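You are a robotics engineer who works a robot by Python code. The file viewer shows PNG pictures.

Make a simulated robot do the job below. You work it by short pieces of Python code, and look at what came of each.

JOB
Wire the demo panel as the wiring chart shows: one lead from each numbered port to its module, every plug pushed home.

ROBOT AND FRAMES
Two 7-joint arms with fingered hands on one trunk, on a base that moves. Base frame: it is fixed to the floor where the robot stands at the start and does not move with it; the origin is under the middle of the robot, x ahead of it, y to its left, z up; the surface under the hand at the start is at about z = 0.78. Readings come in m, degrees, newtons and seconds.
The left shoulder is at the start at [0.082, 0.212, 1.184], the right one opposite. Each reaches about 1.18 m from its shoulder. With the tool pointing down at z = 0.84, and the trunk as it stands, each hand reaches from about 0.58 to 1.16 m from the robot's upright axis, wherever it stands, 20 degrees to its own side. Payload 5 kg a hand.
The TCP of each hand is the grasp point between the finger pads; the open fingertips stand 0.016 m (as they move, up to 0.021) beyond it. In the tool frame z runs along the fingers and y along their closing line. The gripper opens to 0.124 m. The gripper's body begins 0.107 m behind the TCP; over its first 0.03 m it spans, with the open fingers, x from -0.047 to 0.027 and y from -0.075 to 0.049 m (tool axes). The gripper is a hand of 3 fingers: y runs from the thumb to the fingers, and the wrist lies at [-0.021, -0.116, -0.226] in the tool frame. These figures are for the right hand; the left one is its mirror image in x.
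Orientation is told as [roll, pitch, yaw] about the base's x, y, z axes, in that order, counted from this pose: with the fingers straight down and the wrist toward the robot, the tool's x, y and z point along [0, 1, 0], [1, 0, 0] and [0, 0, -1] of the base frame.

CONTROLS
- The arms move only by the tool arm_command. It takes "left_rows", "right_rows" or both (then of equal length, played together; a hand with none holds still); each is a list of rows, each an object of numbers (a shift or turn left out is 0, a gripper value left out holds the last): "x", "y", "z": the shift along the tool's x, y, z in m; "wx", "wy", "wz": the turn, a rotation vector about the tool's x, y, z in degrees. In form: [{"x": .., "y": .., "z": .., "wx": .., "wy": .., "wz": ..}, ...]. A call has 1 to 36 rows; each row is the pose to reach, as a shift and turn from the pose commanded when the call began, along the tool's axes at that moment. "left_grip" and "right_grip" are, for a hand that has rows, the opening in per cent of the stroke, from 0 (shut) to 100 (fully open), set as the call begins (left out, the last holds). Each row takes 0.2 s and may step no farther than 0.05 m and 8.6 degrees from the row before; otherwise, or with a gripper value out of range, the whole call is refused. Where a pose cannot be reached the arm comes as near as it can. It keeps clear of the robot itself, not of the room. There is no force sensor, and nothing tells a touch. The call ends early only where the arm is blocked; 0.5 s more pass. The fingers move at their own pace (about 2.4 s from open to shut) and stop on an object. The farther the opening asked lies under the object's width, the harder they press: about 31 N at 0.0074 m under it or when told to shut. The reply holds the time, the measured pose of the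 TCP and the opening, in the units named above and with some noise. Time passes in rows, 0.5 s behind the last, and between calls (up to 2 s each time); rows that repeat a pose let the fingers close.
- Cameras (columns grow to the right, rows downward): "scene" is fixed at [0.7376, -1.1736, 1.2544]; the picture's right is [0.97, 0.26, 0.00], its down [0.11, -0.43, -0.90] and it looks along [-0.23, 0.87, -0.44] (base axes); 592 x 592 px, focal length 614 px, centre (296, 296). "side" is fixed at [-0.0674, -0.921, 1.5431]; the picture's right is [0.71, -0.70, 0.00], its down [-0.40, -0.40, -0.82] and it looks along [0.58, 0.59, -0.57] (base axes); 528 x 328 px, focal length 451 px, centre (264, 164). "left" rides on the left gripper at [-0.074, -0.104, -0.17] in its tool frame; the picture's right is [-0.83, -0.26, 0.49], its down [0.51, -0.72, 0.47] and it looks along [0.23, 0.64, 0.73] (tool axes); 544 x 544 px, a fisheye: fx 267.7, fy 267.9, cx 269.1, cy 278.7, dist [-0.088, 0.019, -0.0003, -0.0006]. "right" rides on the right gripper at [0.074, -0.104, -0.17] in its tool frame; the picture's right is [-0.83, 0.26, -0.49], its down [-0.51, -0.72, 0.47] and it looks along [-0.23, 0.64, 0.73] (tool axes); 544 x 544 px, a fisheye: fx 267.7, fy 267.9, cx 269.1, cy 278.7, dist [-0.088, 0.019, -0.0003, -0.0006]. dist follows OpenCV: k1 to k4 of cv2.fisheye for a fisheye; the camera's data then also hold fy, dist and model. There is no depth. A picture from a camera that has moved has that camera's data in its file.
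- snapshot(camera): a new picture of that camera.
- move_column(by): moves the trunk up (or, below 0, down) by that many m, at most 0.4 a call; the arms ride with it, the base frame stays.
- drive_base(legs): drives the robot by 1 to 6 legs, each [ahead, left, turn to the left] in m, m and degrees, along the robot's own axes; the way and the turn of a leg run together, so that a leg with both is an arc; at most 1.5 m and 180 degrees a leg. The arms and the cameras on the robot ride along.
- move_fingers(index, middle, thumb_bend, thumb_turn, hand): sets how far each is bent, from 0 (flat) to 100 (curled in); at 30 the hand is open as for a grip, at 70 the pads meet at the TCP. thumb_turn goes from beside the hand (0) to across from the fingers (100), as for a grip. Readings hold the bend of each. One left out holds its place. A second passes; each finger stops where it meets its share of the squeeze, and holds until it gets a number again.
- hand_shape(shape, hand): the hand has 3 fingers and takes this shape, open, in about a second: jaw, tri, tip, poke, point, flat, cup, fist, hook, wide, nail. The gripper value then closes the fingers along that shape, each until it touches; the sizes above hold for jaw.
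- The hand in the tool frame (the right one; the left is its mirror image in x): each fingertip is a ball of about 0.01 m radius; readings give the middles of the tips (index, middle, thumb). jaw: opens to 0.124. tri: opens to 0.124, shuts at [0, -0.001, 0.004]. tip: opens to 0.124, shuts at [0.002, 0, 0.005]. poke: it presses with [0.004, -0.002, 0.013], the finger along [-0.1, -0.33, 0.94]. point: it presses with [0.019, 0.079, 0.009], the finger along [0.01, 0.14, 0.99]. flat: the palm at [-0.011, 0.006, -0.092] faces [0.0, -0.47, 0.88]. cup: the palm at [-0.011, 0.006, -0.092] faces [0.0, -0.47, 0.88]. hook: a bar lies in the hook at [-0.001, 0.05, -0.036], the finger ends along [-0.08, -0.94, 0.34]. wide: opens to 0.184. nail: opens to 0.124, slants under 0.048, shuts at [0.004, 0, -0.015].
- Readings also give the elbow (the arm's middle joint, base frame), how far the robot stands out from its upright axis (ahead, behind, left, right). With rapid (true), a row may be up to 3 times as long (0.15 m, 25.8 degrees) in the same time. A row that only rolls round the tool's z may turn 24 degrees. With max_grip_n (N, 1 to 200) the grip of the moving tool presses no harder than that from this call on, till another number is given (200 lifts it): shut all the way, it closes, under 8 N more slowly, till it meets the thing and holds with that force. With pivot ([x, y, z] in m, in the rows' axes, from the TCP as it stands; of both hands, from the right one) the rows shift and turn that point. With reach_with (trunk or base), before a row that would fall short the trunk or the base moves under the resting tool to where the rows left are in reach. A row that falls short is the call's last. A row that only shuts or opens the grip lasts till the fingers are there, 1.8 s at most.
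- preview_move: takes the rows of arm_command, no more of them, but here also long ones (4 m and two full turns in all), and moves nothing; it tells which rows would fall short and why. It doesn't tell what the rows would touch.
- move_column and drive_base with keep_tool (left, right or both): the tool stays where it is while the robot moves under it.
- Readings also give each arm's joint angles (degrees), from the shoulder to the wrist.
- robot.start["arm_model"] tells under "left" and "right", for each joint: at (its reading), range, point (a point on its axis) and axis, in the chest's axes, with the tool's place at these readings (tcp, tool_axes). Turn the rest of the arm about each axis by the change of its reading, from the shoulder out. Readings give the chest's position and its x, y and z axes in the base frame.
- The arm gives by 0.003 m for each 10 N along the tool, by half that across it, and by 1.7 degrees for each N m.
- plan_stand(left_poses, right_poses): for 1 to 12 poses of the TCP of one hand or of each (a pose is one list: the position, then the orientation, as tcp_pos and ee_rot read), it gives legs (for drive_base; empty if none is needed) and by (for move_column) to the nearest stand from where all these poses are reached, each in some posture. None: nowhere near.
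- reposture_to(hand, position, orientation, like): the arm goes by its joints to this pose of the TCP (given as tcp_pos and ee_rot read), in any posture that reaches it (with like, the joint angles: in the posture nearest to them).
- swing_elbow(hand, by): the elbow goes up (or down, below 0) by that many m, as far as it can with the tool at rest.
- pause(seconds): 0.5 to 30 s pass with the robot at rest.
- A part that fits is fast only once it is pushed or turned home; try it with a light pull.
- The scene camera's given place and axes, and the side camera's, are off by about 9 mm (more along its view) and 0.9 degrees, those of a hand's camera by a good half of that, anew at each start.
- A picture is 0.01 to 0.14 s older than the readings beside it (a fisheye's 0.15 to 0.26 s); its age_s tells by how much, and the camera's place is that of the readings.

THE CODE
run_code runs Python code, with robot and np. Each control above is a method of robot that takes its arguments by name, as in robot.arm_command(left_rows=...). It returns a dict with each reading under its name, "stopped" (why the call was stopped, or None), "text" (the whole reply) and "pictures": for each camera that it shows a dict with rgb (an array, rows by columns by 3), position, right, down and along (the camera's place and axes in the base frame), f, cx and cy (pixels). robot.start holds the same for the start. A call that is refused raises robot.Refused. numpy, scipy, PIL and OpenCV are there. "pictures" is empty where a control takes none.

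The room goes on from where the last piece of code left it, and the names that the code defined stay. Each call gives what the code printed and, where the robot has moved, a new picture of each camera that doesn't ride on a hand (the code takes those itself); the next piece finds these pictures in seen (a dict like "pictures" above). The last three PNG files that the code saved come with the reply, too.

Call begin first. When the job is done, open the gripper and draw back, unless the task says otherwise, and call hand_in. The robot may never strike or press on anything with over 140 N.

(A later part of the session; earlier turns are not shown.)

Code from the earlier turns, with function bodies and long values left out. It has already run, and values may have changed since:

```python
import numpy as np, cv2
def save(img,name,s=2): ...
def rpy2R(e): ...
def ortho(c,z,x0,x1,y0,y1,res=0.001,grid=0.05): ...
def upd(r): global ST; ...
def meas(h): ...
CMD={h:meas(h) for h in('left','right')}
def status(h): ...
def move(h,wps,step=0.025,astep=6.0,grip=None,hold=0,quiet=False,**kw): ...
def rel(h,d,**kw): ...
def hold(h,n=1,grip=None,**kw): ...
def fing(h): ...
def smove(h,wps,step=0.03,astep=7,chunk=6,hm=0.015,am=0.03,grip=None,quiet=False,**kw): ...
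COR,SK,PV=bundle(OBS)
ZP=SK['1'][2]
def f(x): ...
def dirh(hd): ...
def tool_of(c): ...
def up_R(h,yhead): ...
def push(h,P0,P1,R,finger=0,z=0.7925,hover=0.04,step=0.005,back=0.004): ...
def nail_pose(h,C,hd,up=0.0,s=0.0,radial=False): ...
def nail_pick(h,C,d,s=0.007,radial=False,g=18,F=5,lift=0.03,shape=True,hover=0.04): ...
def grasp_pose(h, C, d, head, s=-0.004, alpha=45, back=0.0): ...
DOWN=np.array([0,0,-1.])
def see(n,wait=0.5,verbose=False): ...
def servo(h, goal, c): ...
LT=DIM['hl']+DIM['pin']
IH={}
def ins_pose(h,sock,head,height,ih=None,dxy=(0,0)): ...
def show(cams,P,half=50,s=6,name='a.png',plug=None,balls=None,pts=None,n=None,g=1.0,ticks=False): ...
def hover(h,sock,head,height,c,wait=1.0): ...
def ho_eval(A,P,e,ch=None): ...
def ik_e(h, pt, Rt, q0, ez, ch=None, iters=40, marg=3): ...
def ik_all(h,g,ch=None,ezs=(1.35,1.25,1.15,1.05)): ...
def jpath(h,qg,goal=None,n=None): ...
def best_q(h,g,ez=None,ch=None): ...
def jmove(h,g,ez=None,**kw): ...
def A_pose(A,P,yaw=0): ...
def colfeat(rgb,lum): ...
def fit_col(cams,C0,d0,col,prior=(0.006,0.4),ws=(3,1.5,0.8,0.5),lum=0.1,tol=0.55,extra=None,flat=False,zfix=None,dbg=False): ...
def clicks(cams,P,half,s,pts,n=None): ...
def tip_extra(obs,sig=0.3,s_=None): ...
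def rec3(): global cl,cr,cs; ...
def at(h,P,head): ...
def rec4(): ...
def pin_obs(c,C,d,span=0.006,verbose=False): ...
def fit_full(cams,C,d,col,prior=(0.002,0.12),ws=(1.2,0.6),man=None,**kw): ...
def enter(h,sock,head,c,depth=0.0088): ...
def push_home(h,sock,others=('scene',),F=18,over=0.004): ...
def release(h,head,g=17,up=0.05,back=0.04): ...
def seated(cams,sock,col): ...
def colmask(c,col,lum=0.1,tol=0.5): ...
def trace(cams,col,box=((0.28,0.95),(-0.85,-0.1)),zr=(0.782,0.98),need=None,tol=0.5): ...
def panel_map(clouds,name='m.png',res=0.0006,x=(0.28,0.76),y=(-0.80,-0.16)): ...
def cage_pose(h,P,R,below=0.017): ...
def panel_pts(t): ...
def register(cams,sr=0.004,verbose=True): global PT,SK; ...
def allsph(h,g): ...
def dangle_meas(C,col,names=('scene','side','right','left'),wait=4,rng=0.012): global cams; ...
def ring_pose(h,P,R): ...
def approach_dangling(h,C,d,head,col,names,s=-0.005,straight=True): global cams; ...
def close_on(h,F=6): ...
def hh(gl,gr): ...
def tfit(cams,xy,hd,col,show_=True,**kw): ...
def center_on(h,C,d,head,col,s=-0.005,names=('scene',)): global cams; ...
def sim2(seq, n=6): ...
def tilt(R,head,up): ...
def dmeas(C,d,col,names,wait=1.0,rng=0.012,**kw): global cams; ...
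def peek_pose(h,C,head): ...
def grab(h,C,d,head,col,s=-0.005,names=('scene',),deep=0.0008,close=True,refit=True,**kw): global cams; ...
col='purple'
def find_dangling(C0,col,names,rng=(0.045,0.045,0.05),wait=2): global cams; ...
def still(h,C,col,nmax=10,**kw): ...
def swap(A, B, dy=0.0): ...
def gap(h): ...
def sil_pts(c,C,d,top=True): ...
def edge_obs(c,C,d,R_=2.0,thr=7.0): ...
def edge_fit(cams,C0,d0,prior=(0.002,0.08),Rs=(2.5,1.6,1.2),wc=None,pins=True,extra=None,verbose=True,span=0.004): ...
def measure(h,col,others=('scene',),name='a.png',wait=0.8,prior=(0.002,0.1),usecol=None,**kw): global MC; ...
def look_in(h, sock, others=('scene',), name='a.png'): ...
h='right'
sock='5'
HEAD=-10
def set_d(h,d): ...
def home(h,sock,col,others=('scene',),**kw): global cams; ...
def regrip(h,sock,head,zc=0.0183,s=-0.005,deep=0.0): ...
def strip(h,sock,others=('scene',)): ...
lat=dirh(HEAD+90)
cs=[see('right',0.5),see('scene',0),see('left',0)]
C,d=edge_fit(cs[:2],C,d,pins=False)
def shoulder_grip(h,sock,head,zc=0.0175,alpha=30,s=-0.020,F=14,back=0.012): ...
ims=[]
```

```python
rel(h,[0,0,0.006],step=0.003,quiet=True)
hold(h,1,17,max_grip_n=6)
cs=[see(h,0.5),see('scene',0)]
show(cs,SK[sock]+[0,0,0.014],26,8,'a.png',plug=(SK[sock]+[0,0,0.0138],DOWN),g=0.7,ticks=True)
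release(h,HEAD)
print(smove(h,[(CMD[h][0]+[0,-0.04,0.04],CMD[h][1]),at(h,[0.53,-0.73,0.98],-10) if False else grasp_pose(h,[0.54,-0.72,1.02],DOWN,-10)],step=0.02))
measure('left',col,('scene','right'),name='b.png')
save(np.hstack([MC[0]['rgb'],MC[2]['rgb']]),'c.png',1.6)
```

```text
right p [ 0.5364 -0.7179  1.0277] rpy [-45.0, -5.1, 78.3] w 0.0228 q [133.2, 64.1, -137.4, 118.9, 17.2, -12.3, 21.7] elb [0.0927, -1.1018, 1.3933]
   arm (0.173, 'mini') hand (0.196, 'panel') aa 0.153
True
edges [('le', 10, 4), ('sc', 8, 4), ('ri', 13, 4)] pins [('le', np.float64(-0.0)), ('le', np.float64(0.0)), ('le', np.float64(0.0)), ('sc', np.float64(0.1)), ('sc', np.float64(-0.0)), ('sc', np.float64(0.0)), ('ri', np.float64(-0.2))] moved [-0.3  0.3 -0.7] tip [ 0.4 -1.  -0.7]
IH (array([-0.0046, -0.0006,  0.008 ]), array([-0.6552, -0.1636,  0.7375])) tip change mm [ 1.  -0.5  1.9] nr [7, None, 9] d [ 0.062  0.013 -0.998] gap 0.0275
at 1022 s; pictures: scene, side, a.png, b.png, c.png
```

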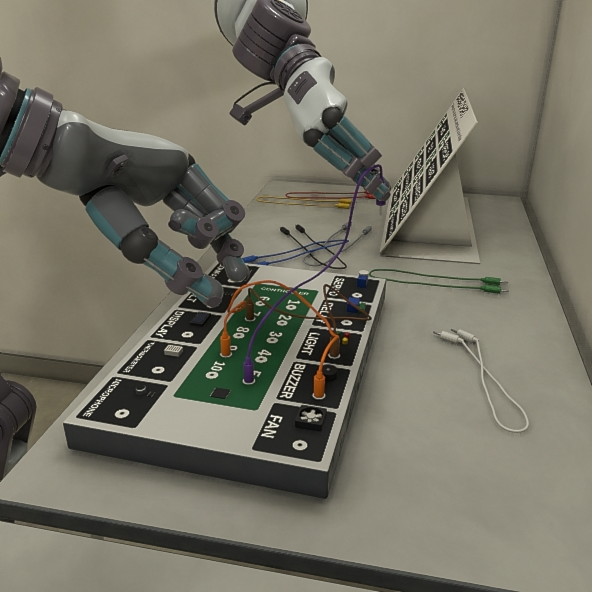

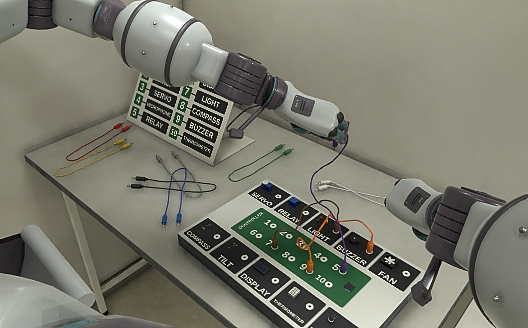

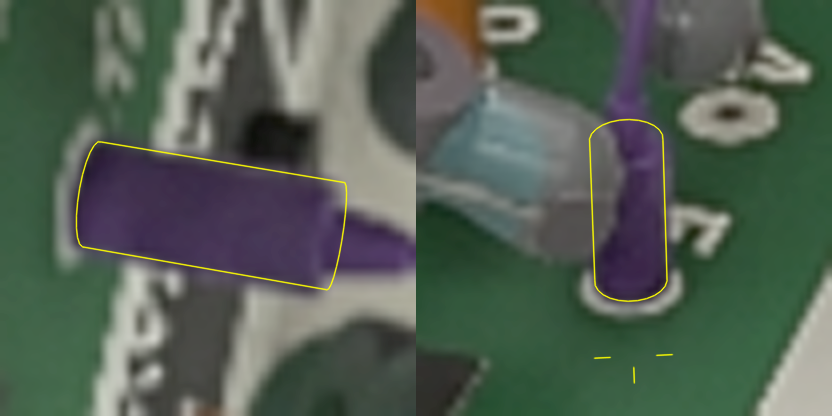

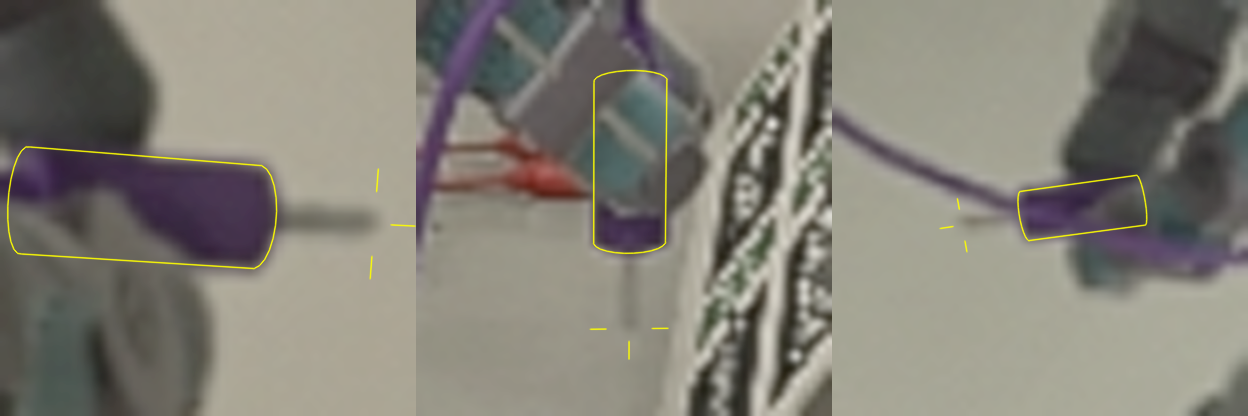

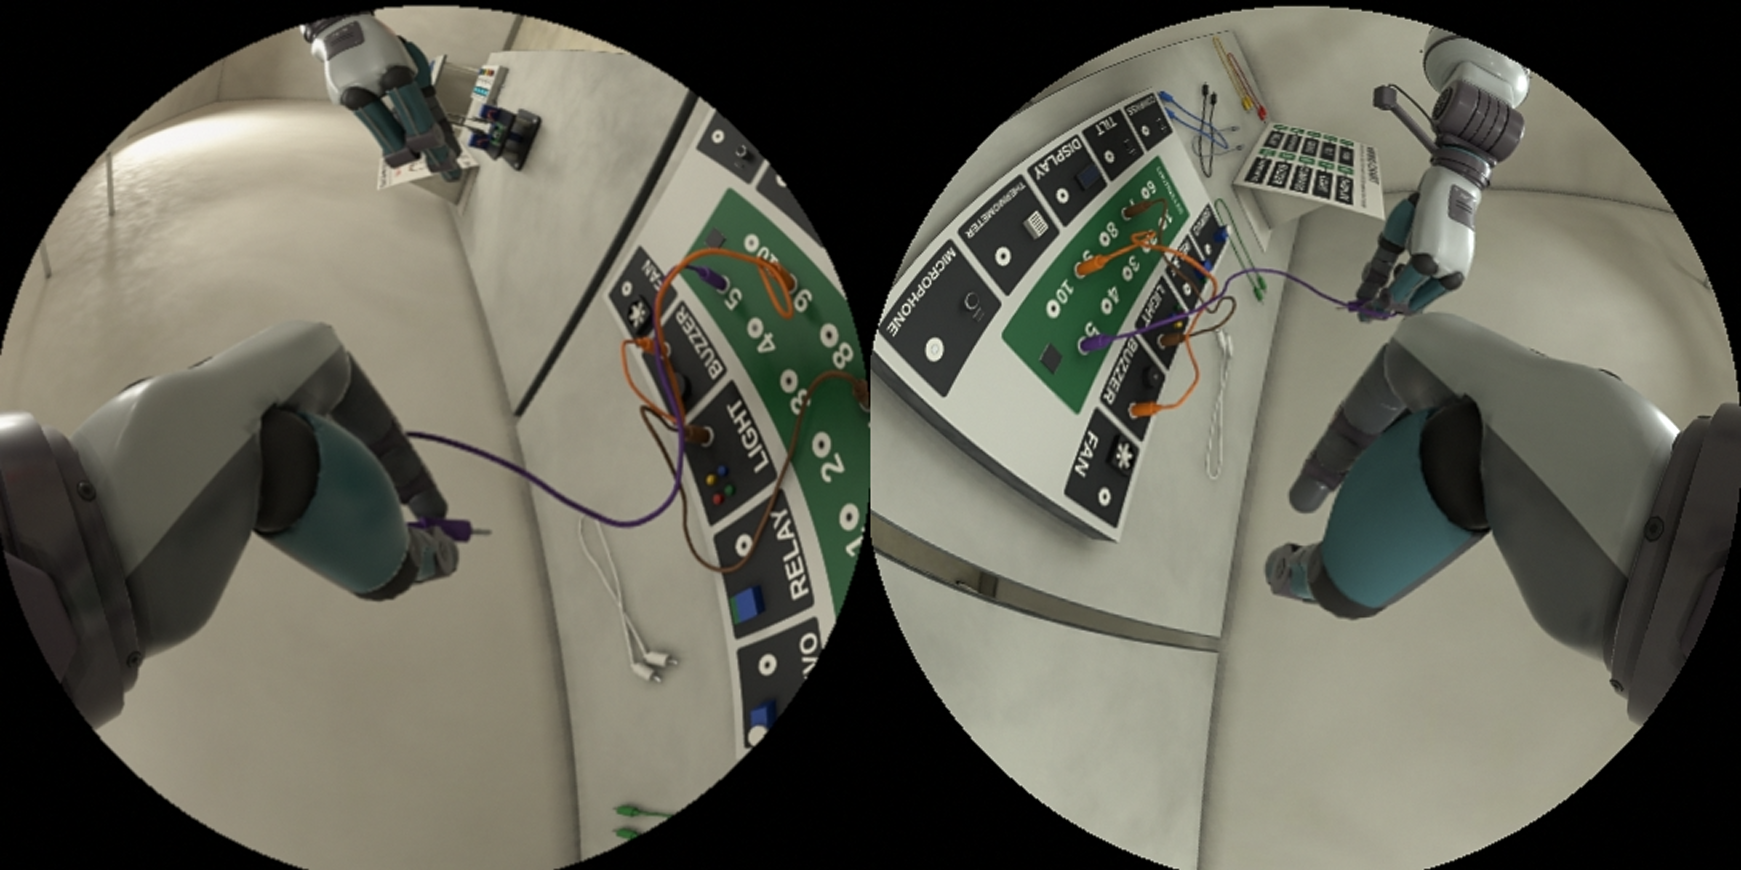

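```python
cs=[MC[0],MC[1],MC[2],see('side',0)]
save(np.vstack([np.hstack([ortho(c,ZP,0.55,0.66,-0.46,-0.25,0.0003,grid=0.02) for c in cs[:2]]),np.hstack([ortho(c,ZP+0.016,0.55,0.66,-0.46,-0.25,0.0003,grid=0.02) for c in cs[:2]]),np.hstack([ortho(cs[3],z,0.55,0.66,-0.46,-0.25,0.0003,grid=0.02) for z in (ZP,ZP+0.016)])]),'a.png',1)
```

```text
at 1022 s; pictures: a.png
```

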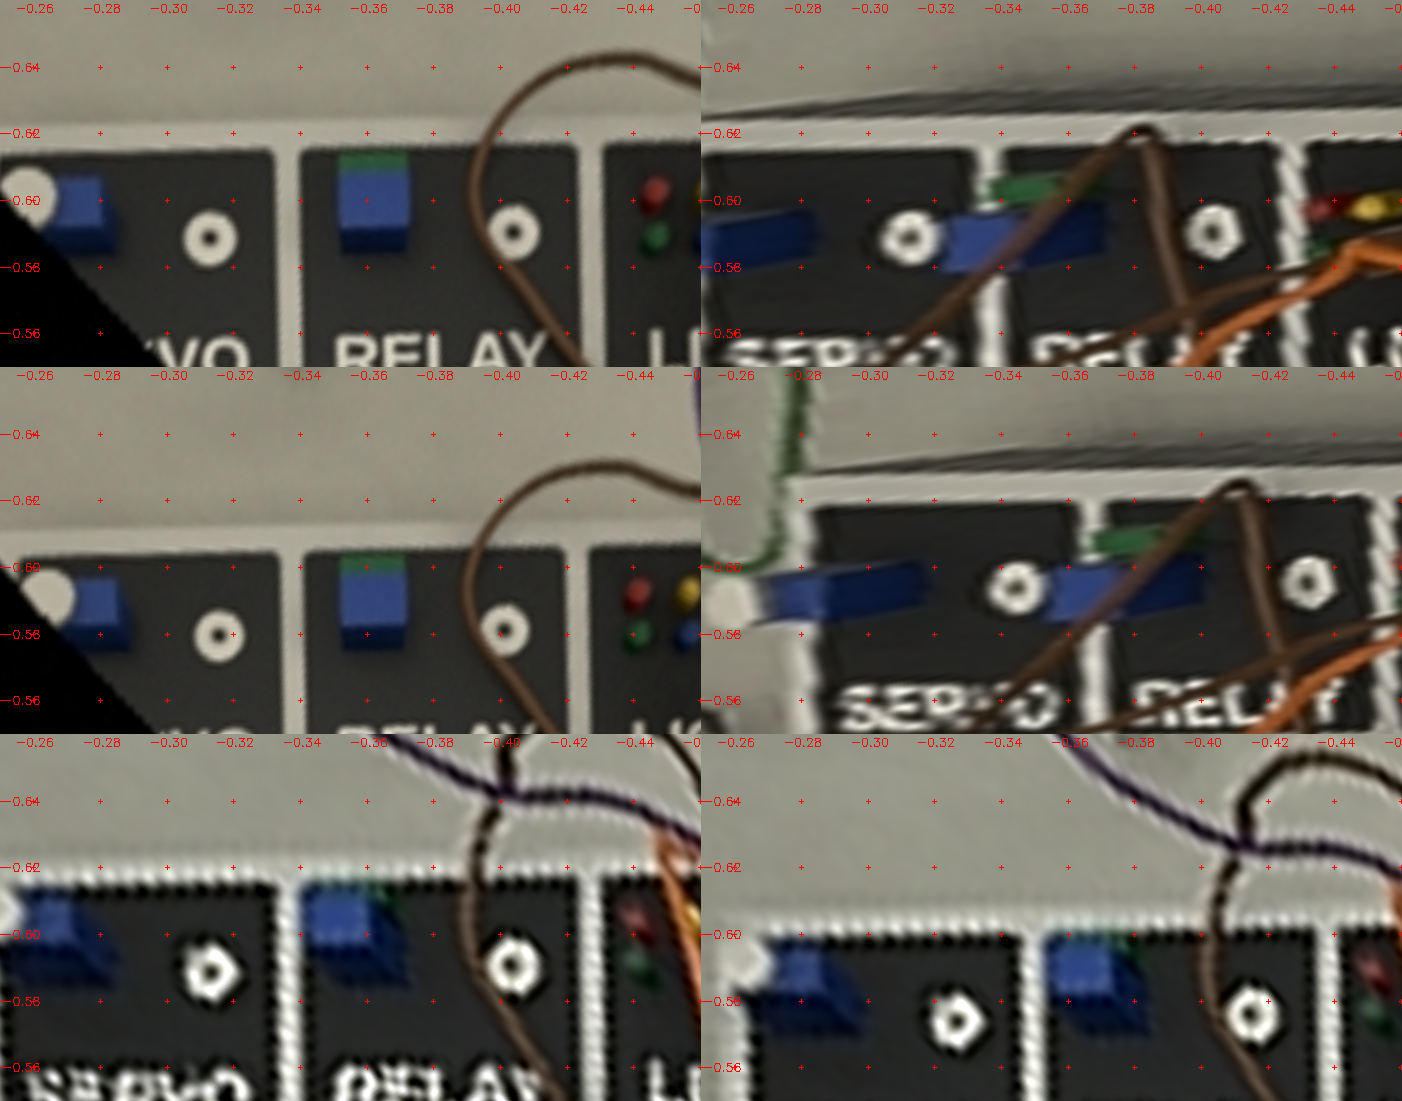

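```python
h='left'; sock='RELAY'; HEAD=18
print(smove(h,[at(h,[0.69,-0.38,0.93],HEAD),at(h,[0.66,-0.375,0.885],HEAD),at(h,[0.60,-0.39,0.865],HEAD),ins_pose(h,sock,HEAD,0.02)],step=0.012,hm=0.008))
measure(h,col,('scene',),name='b.png',usecol=False,prior=(0.0007,0.02),Rs=(1.5,1.2))
cl=hover(h,sock,HEAD,0.006,MC[0]); cl=hover(h,sock,HEAD,0.002,cl)
cs=look_in(h,sock,('scene','side'))
```

```text
left p [ 0.5874 -0.403   0.881 ] rpy [42.0, -9.4, -69.6] w 0.0048 q [88.0, 44.7, -99.5, 106.2, 4.8, -33.2, 29.0] elb [0.2138, 0.0535, 1.1907]
   arm (0.141, 'panel') hand (0.047, 'panel') aa 0.199
True
edges [('le', 10, 4), ('sc', 7, 4)] pins [('le', np.float64(0.0)), ('sc', np.float64(0.6)), ('sc', np.float64(-1.3))] moved [ 0.1 -0.  -0. ] tip [-0.2  0.1 -0. ]
IH (array([-0.0045, -0.0006,  0.0081]), array([-0.6609, -0.1714,  0.7306])) tip change mm [-0.1 -0.1 -0.1] nr [8, None] d [-0.009  0.008 -1.   ] gap 0.0263
tip-sock [-0.5 -0.5  5.5] d [-0.006 -0.001 -1.   ] w 0.0048 nr 7
tip-sock [0.6 0.3 2.2] d [ 0.006 -0.007 -1.   ] w 0.0048 nr 7
model tip-sock [0.6 0.4 2.2] nr 7 gap 0.0263
at 1034 s; pictures: scene, side, b.png, a.png
```

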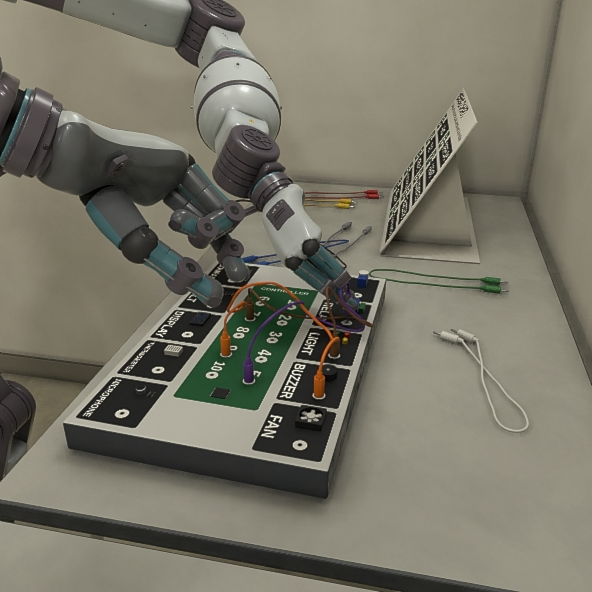

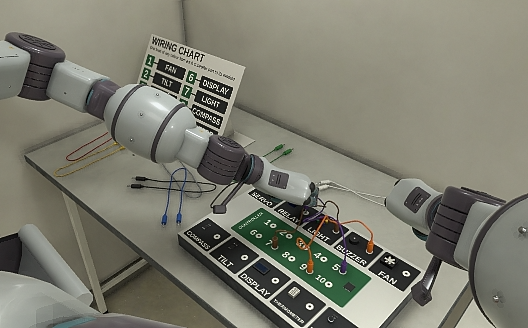

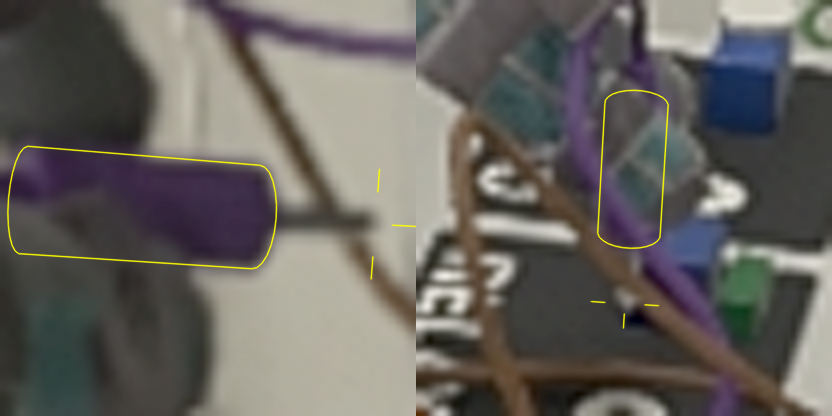

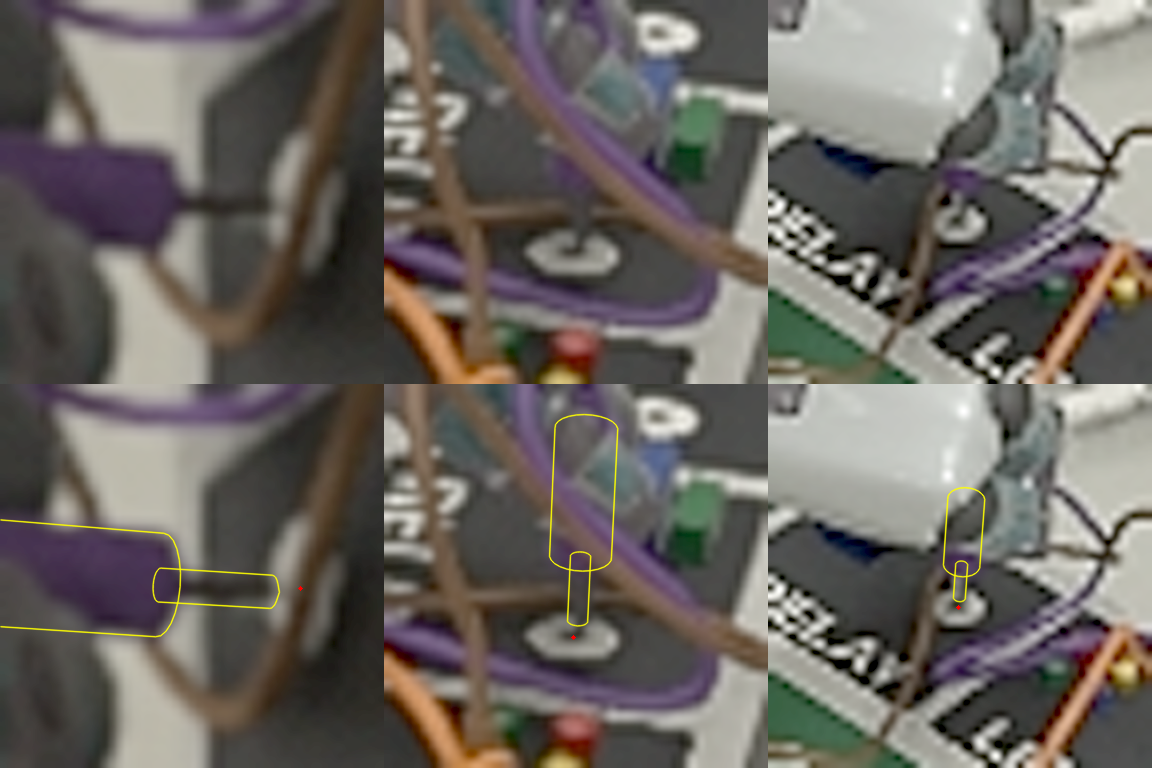

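```python
cl=enter(h,sock,HEAD,cs[0])
cs=look_in(h,sock,('scene','side'))
```

```text
tip-sock [ 0.8 -0.2  2.2] d [ 0.003  0.001 -1.   ] w 0.0048 nr 7
tip-sock [-0.7 -0.6  1.1] d [-0.006 -0.001 -1.   ] w 0.0048 nr 4
tip-sock [0.5 0.8 1.4] d [ 0.005  0.001 -1.   ] w 0.0048 nr 7
model tip-sock [ 0.2 -0.3 -7.4] nr 7 gap 0.0266
at 1041 s; pictures: scene, side, a.png
```

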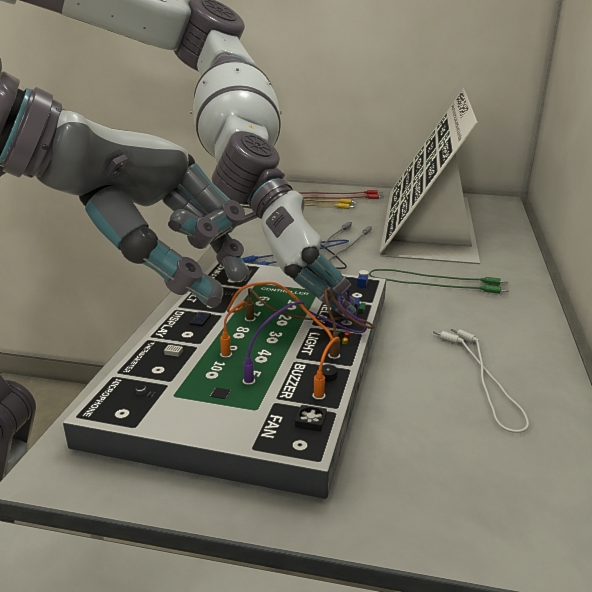

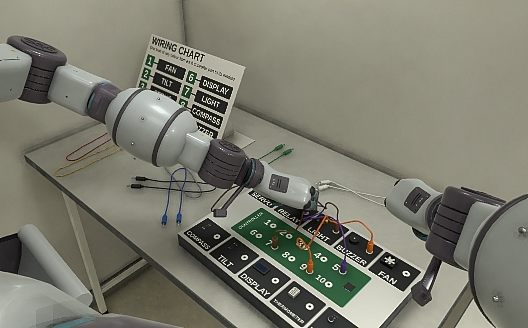

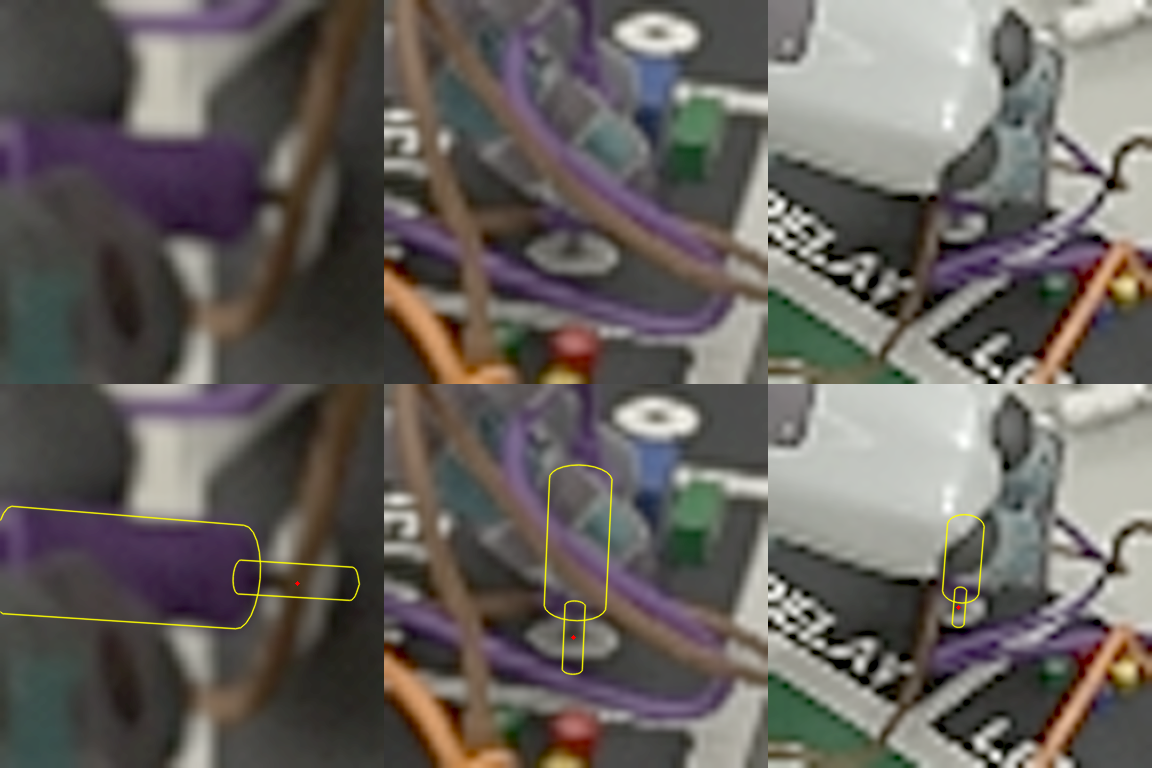

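```python
home(h,sock,col,('scene','side'),F=12)
```

```text
model tip-sock [ -0.1  -0.1 -15.4] w 0.0039 nr 7 [-0.0027  0.0136  0.0055  0.0034 -0.0119  0.0028]
edges [('le', 12, 5)] pins [] moved [-0.  -0.5 -0.5] tip [-0.  -0.5 -0.5]
RELAY seated centre mm [-0.  -0.5 13.3] nr 6
at 1048 s; pictures: scene, side, a.png
```

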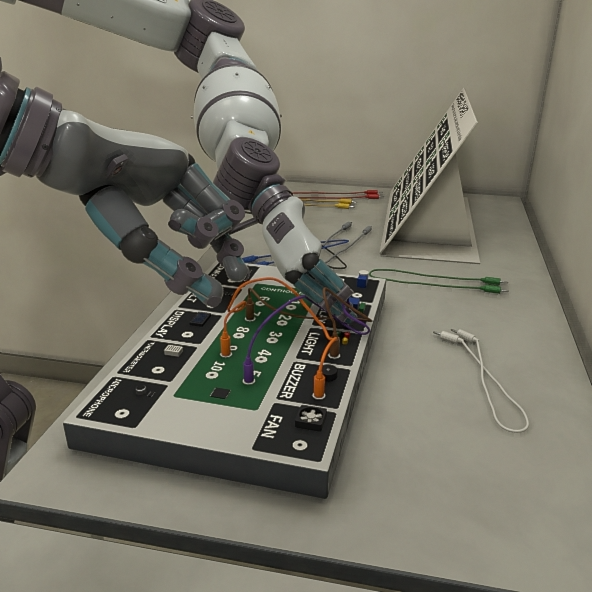

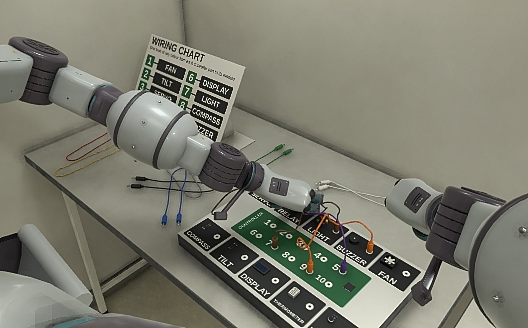

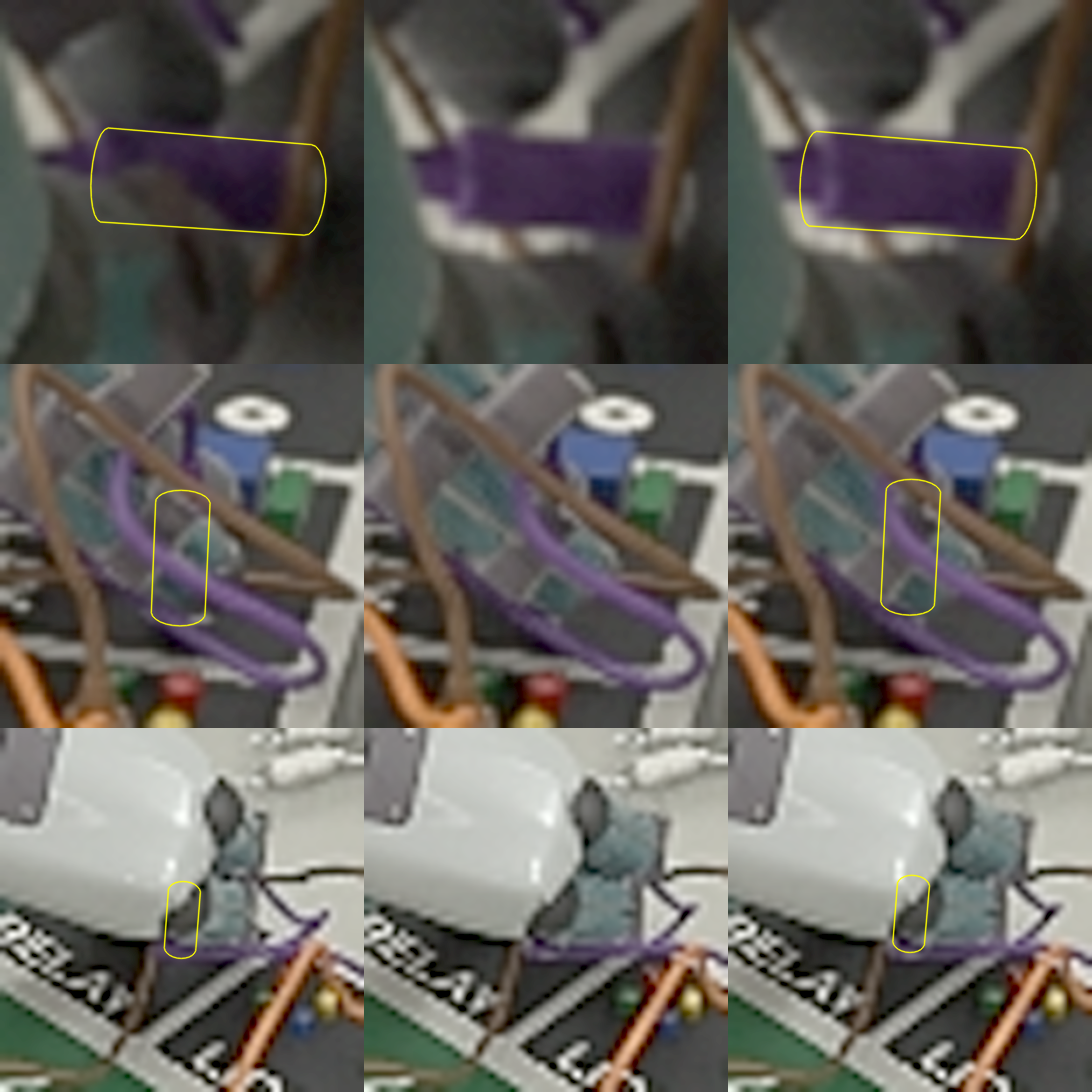

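```python
release(h,HEAD,up=0.045,back=0.045)
cs=[see('left',0.5),see('scene',0)]
rel(h,-dirh(HEAD)*0.02+[0,0,0.04],step=0.012,quiet=True)
cs+=[see('left',0.5),see('scene',0)]
show(cs,SK[sock]+[-0.02,-0.02,0.04],70,4,'a.png',n=2,g=0.8)
show(cs[2:],SK[sock]+[0,0,0.014],22,9,'b.png',plug=(SK[sock]+[0,0,0.0138],DOWN),g=0.6,ticks=True)
```

```text
at 1053 s; pictures: scene, side, a.png, b.png
```

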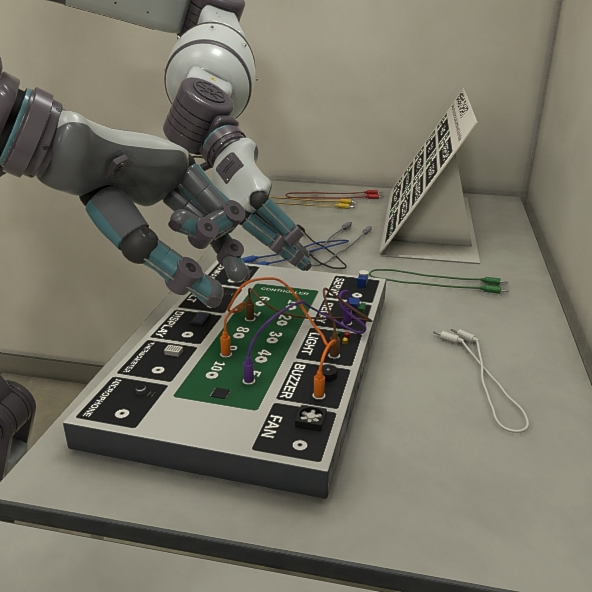

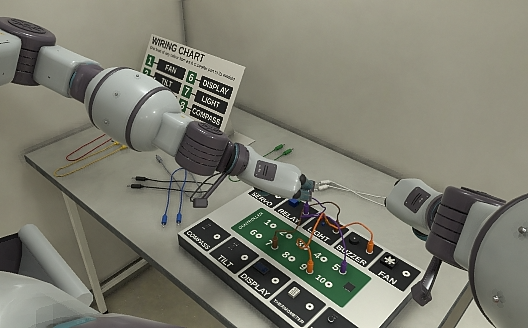

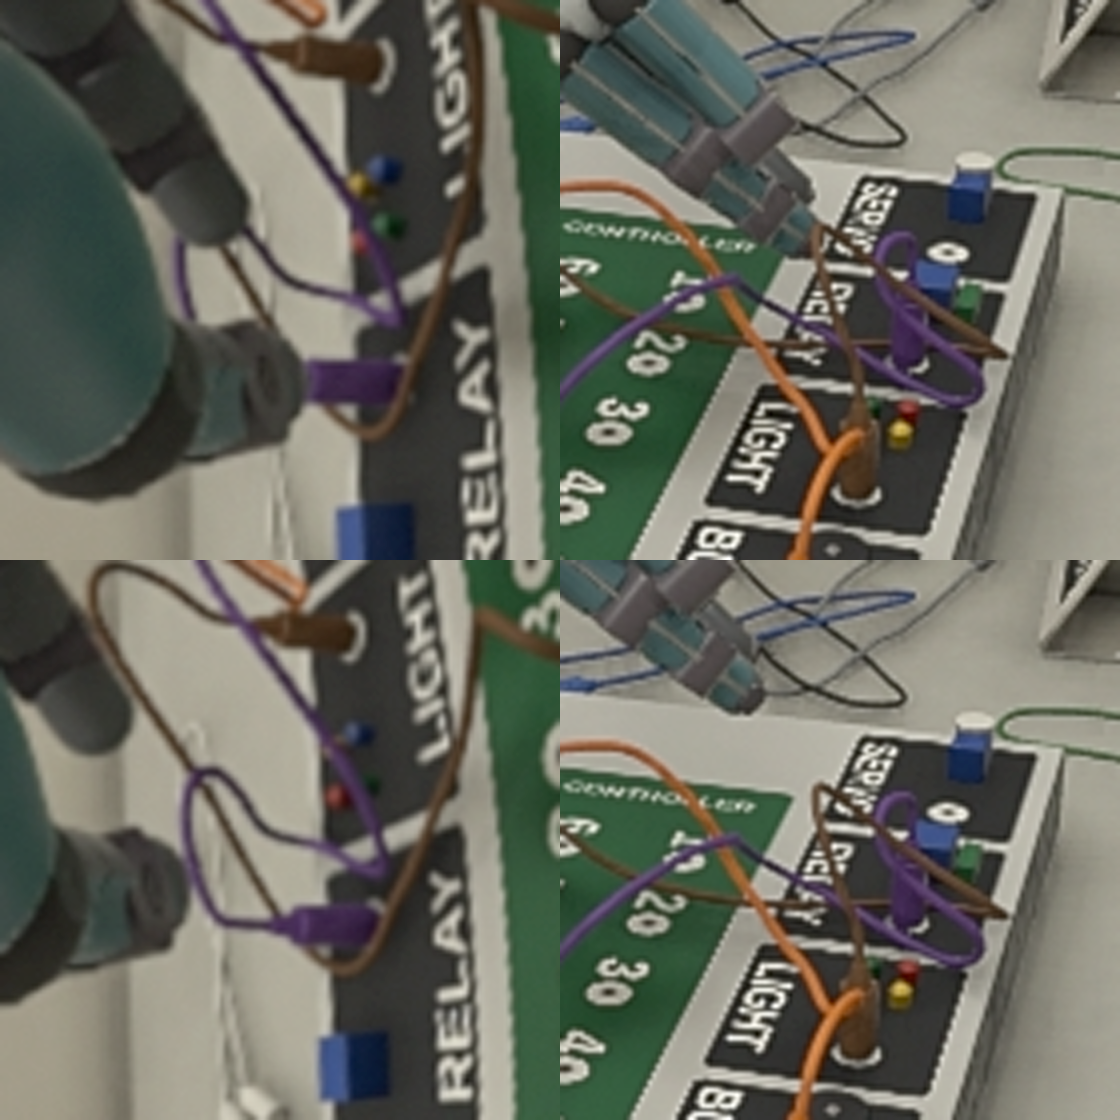

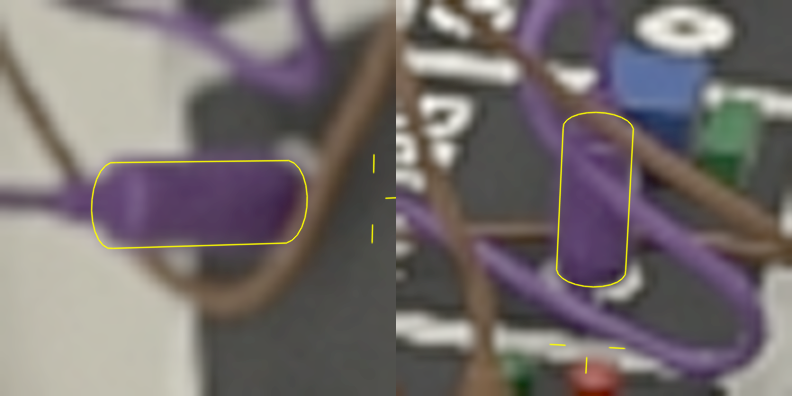

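```python
DONE={'9':'orange','BUZZER':'orange','7':'brown','LIGHT':'brown','5':'purple','RELAY':'purple'}
h='left'
print(smove(h,[(CMD[h][0]+[0,0.03,0.06],CMD[h][1]),(np.array([0.62,-0.28,1.04]),rpy2R([20,0,-25]))],quiet=True))
upd(robot.hand_shape(shape='poke',hand=h))
print(smove(h,[(np.array([0.72,-0.25,0.93]),rpy2R([0,15,0]))]))
cams=[see('left',0.8),see('scene',0)]; print(cams[0].get('nr'))
save(np.hstack([ortho(c,0.7866,0.64,0.88,-0.56,-0.26,0.0004) for c in cams[:2]]),'b.png',1)
```

```text
True
left p [ 0.7216 -0.2495  0.9299] rpy [-0.3, 15.4, -0.2] w 0.0 q [97.1, 34.0, -88.2, 66.4, 70.7, -64.2, 36.6] elb [0.2813, -0.0166, 1.2447]
   arm (0.168, 'chart') hand (0.116, 'wall') aa 0.326
True
2
at 1059 s; pictures: scene, side, b.png
```

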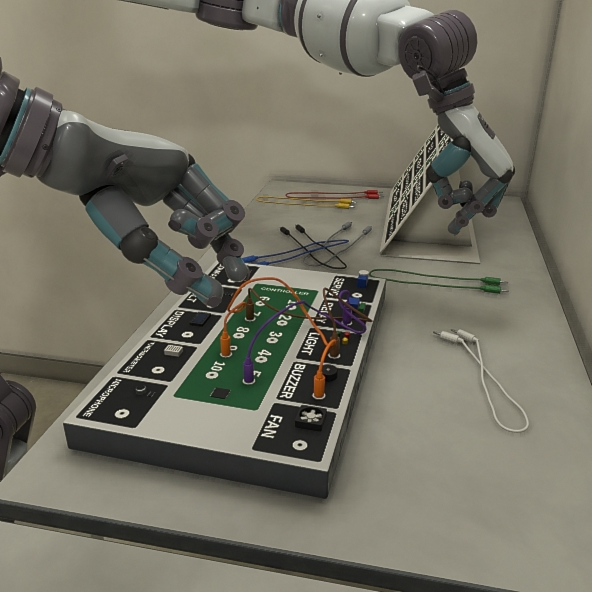

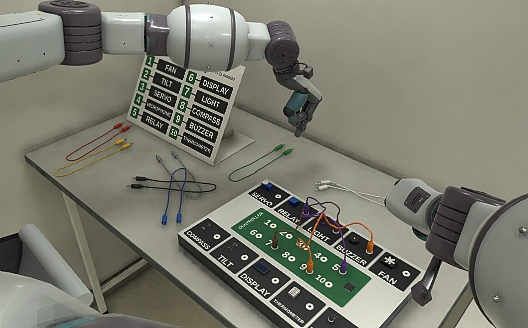

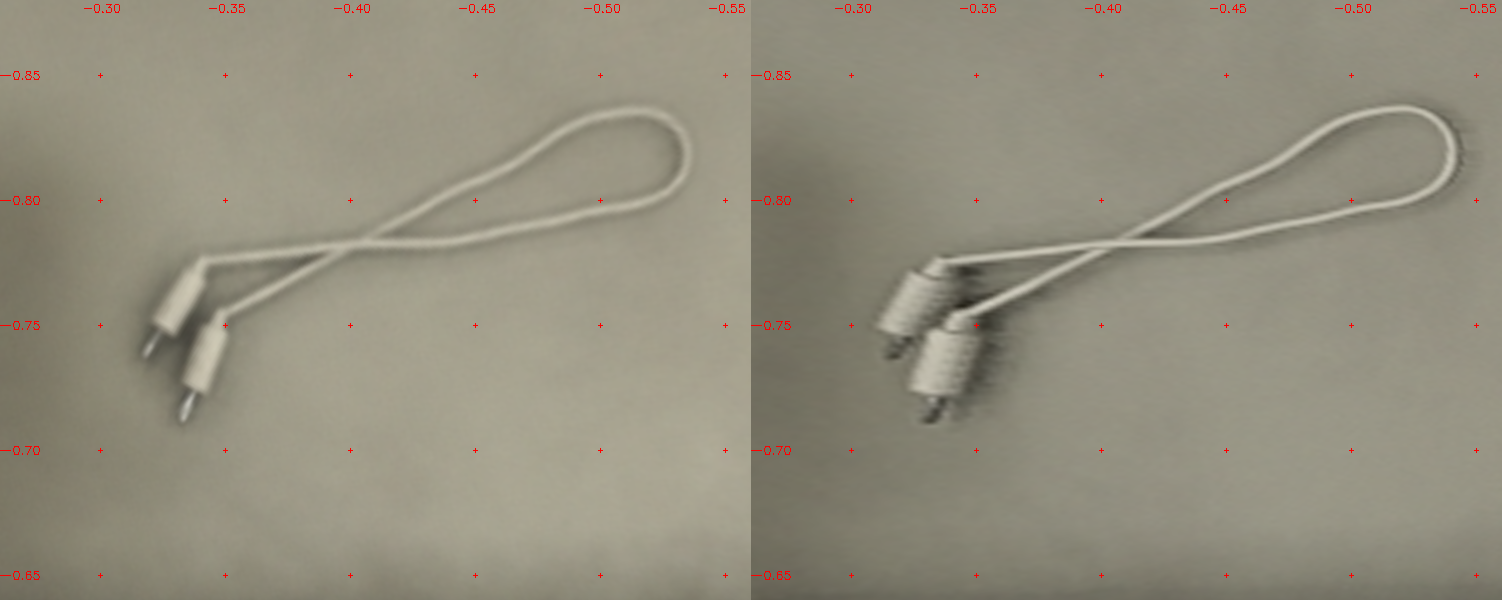

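```python
col='white'
C1,d1=tfit(cams,(0.736,-0.342),160,col)
off=meas(h)[0]-tool_of(cams[0])[0]; print(off*1000)
print(push(h,C1-d1*0.025+off,C1+d1*0.022+off,up_R(h,-10),finger=0,z=0.8000))
rel(h,[0.0,0.04,0.04],quiet=True)
upd(robot.hand_shape(shape='nail',hand=h)); hold(h,1,18,max_grip_n=5)
g=nail_pose(h,C1+d1*0.04,160,0.07,0.004)
print(smove(h,[(g[0]+d1*0.02,g[1])],hm=0.0))
cams=[see('left',0.8),see('scene',0)]; print(cams[0].get('nr'))
save(np.hstack([ortho(c,0.7866,0.64,0.88,-0.56,-0.26,0.0004) for c in cams[:2]]),'b.png',1)
```

```text
white C [ 0.7368 -0.3421  0.7866] hd 159.5
[-0.9435  0.9626  1.3345]
left p [ 0.7594 -0.3463  0.8466] rpy [-0.1, 0.0, -10.1] w 0.0 q [89.9, 27.6, -89.6, 64.2, 55.2, -44.8, 40.3] elb [0.2886, -0.068, 1.1884]
   arm (0.161, 'chart') hand (0.066, 'panel') aa 0.246
True
left p [ 0.6741 -0.3158  0.8438] rpy [-0.3, -0.3, 75.2] w 0.0236 q [85.7, 19.9, -82.9, 66.5, 39.4, -100.9, 121.7] elb [0.3011, -0.13, 1.1519]
   arm (0.171, 'panel') hand (0.03, 'panel') aa 0.185
True
3
at 1075 s; pictures: scene, side, a.png, b.png
```

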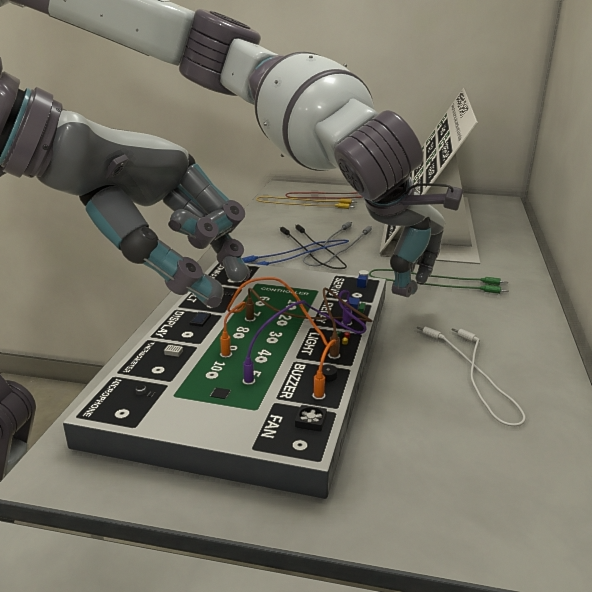

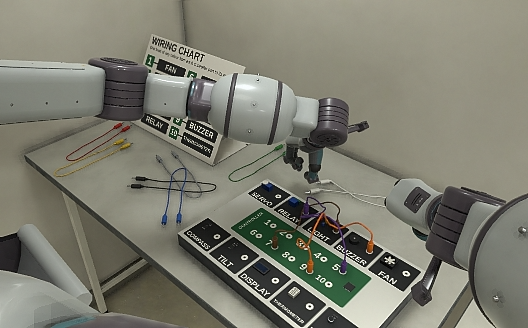

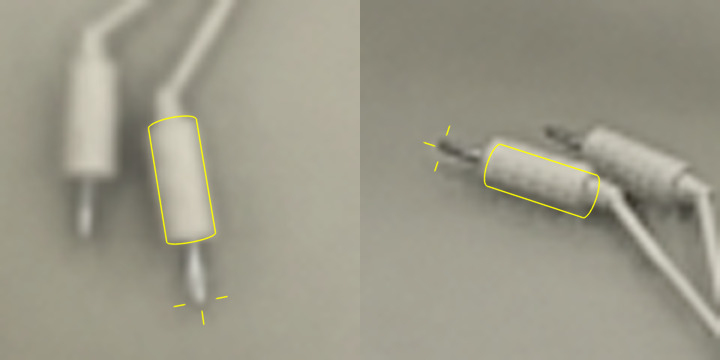

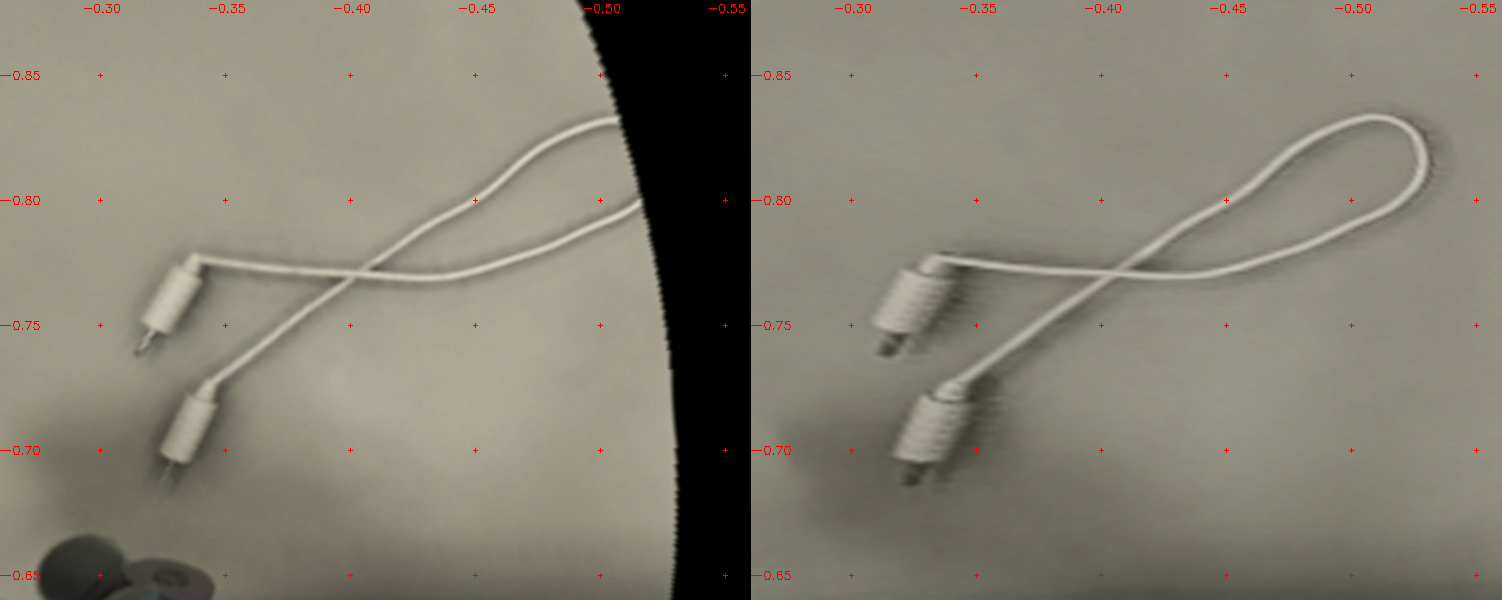

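```python
A='left'; B='right'
C,d=tfit(cams,(0.708,-0.335),153,col)
off=meas(A)[0]-tool_of(cams[0])[0]; print(off*1000)
print(nail_pick(A,C+off*[1,1,0],d,s=0.005))
cams=[see(A,0.5),see('scene',0)]
show(cams,C+[0,0,0.03],60,4,'b.png',g=0.8)
```

```text
white C [ 0.7097 -0.3353  0.7866] hd 154.6
[ 0.0914  0.5861 -0.5719]
left p [ 0.7042 -0.3277  0.8153] rpy [0.0, 0.0, 69.4] w 0.0236 q [85.0, 16.3, -83.9, 58.5, 37.5, -93.5, 115.3] elb [0.3103, -0.159, 1.1443]
   arm (0.14, 'panel') hand (0.024, 'panel') aa 0.191
tips z [0.7906 0.791 ] mid-C [2.0553 2.4357 4.2189]
nail 0.0067 [75.0, 99.0, 50.0, 100.0] [[-0.0062, 0.0113, -0.0144], [0.013, -0.0042, -0.0672], [-0.0033, -0.0162, -0.0178]]
nail 0.0052 [75.0, 100.0, 50.0, 100.0] [[-0.006, 0.011, -0.0136], [0.0135, -0.003, -0.0689], [-0.0023, -0.0158, -0.0165]]
True
at 1083 s; pictures: scene, side, a.png, b.png
```

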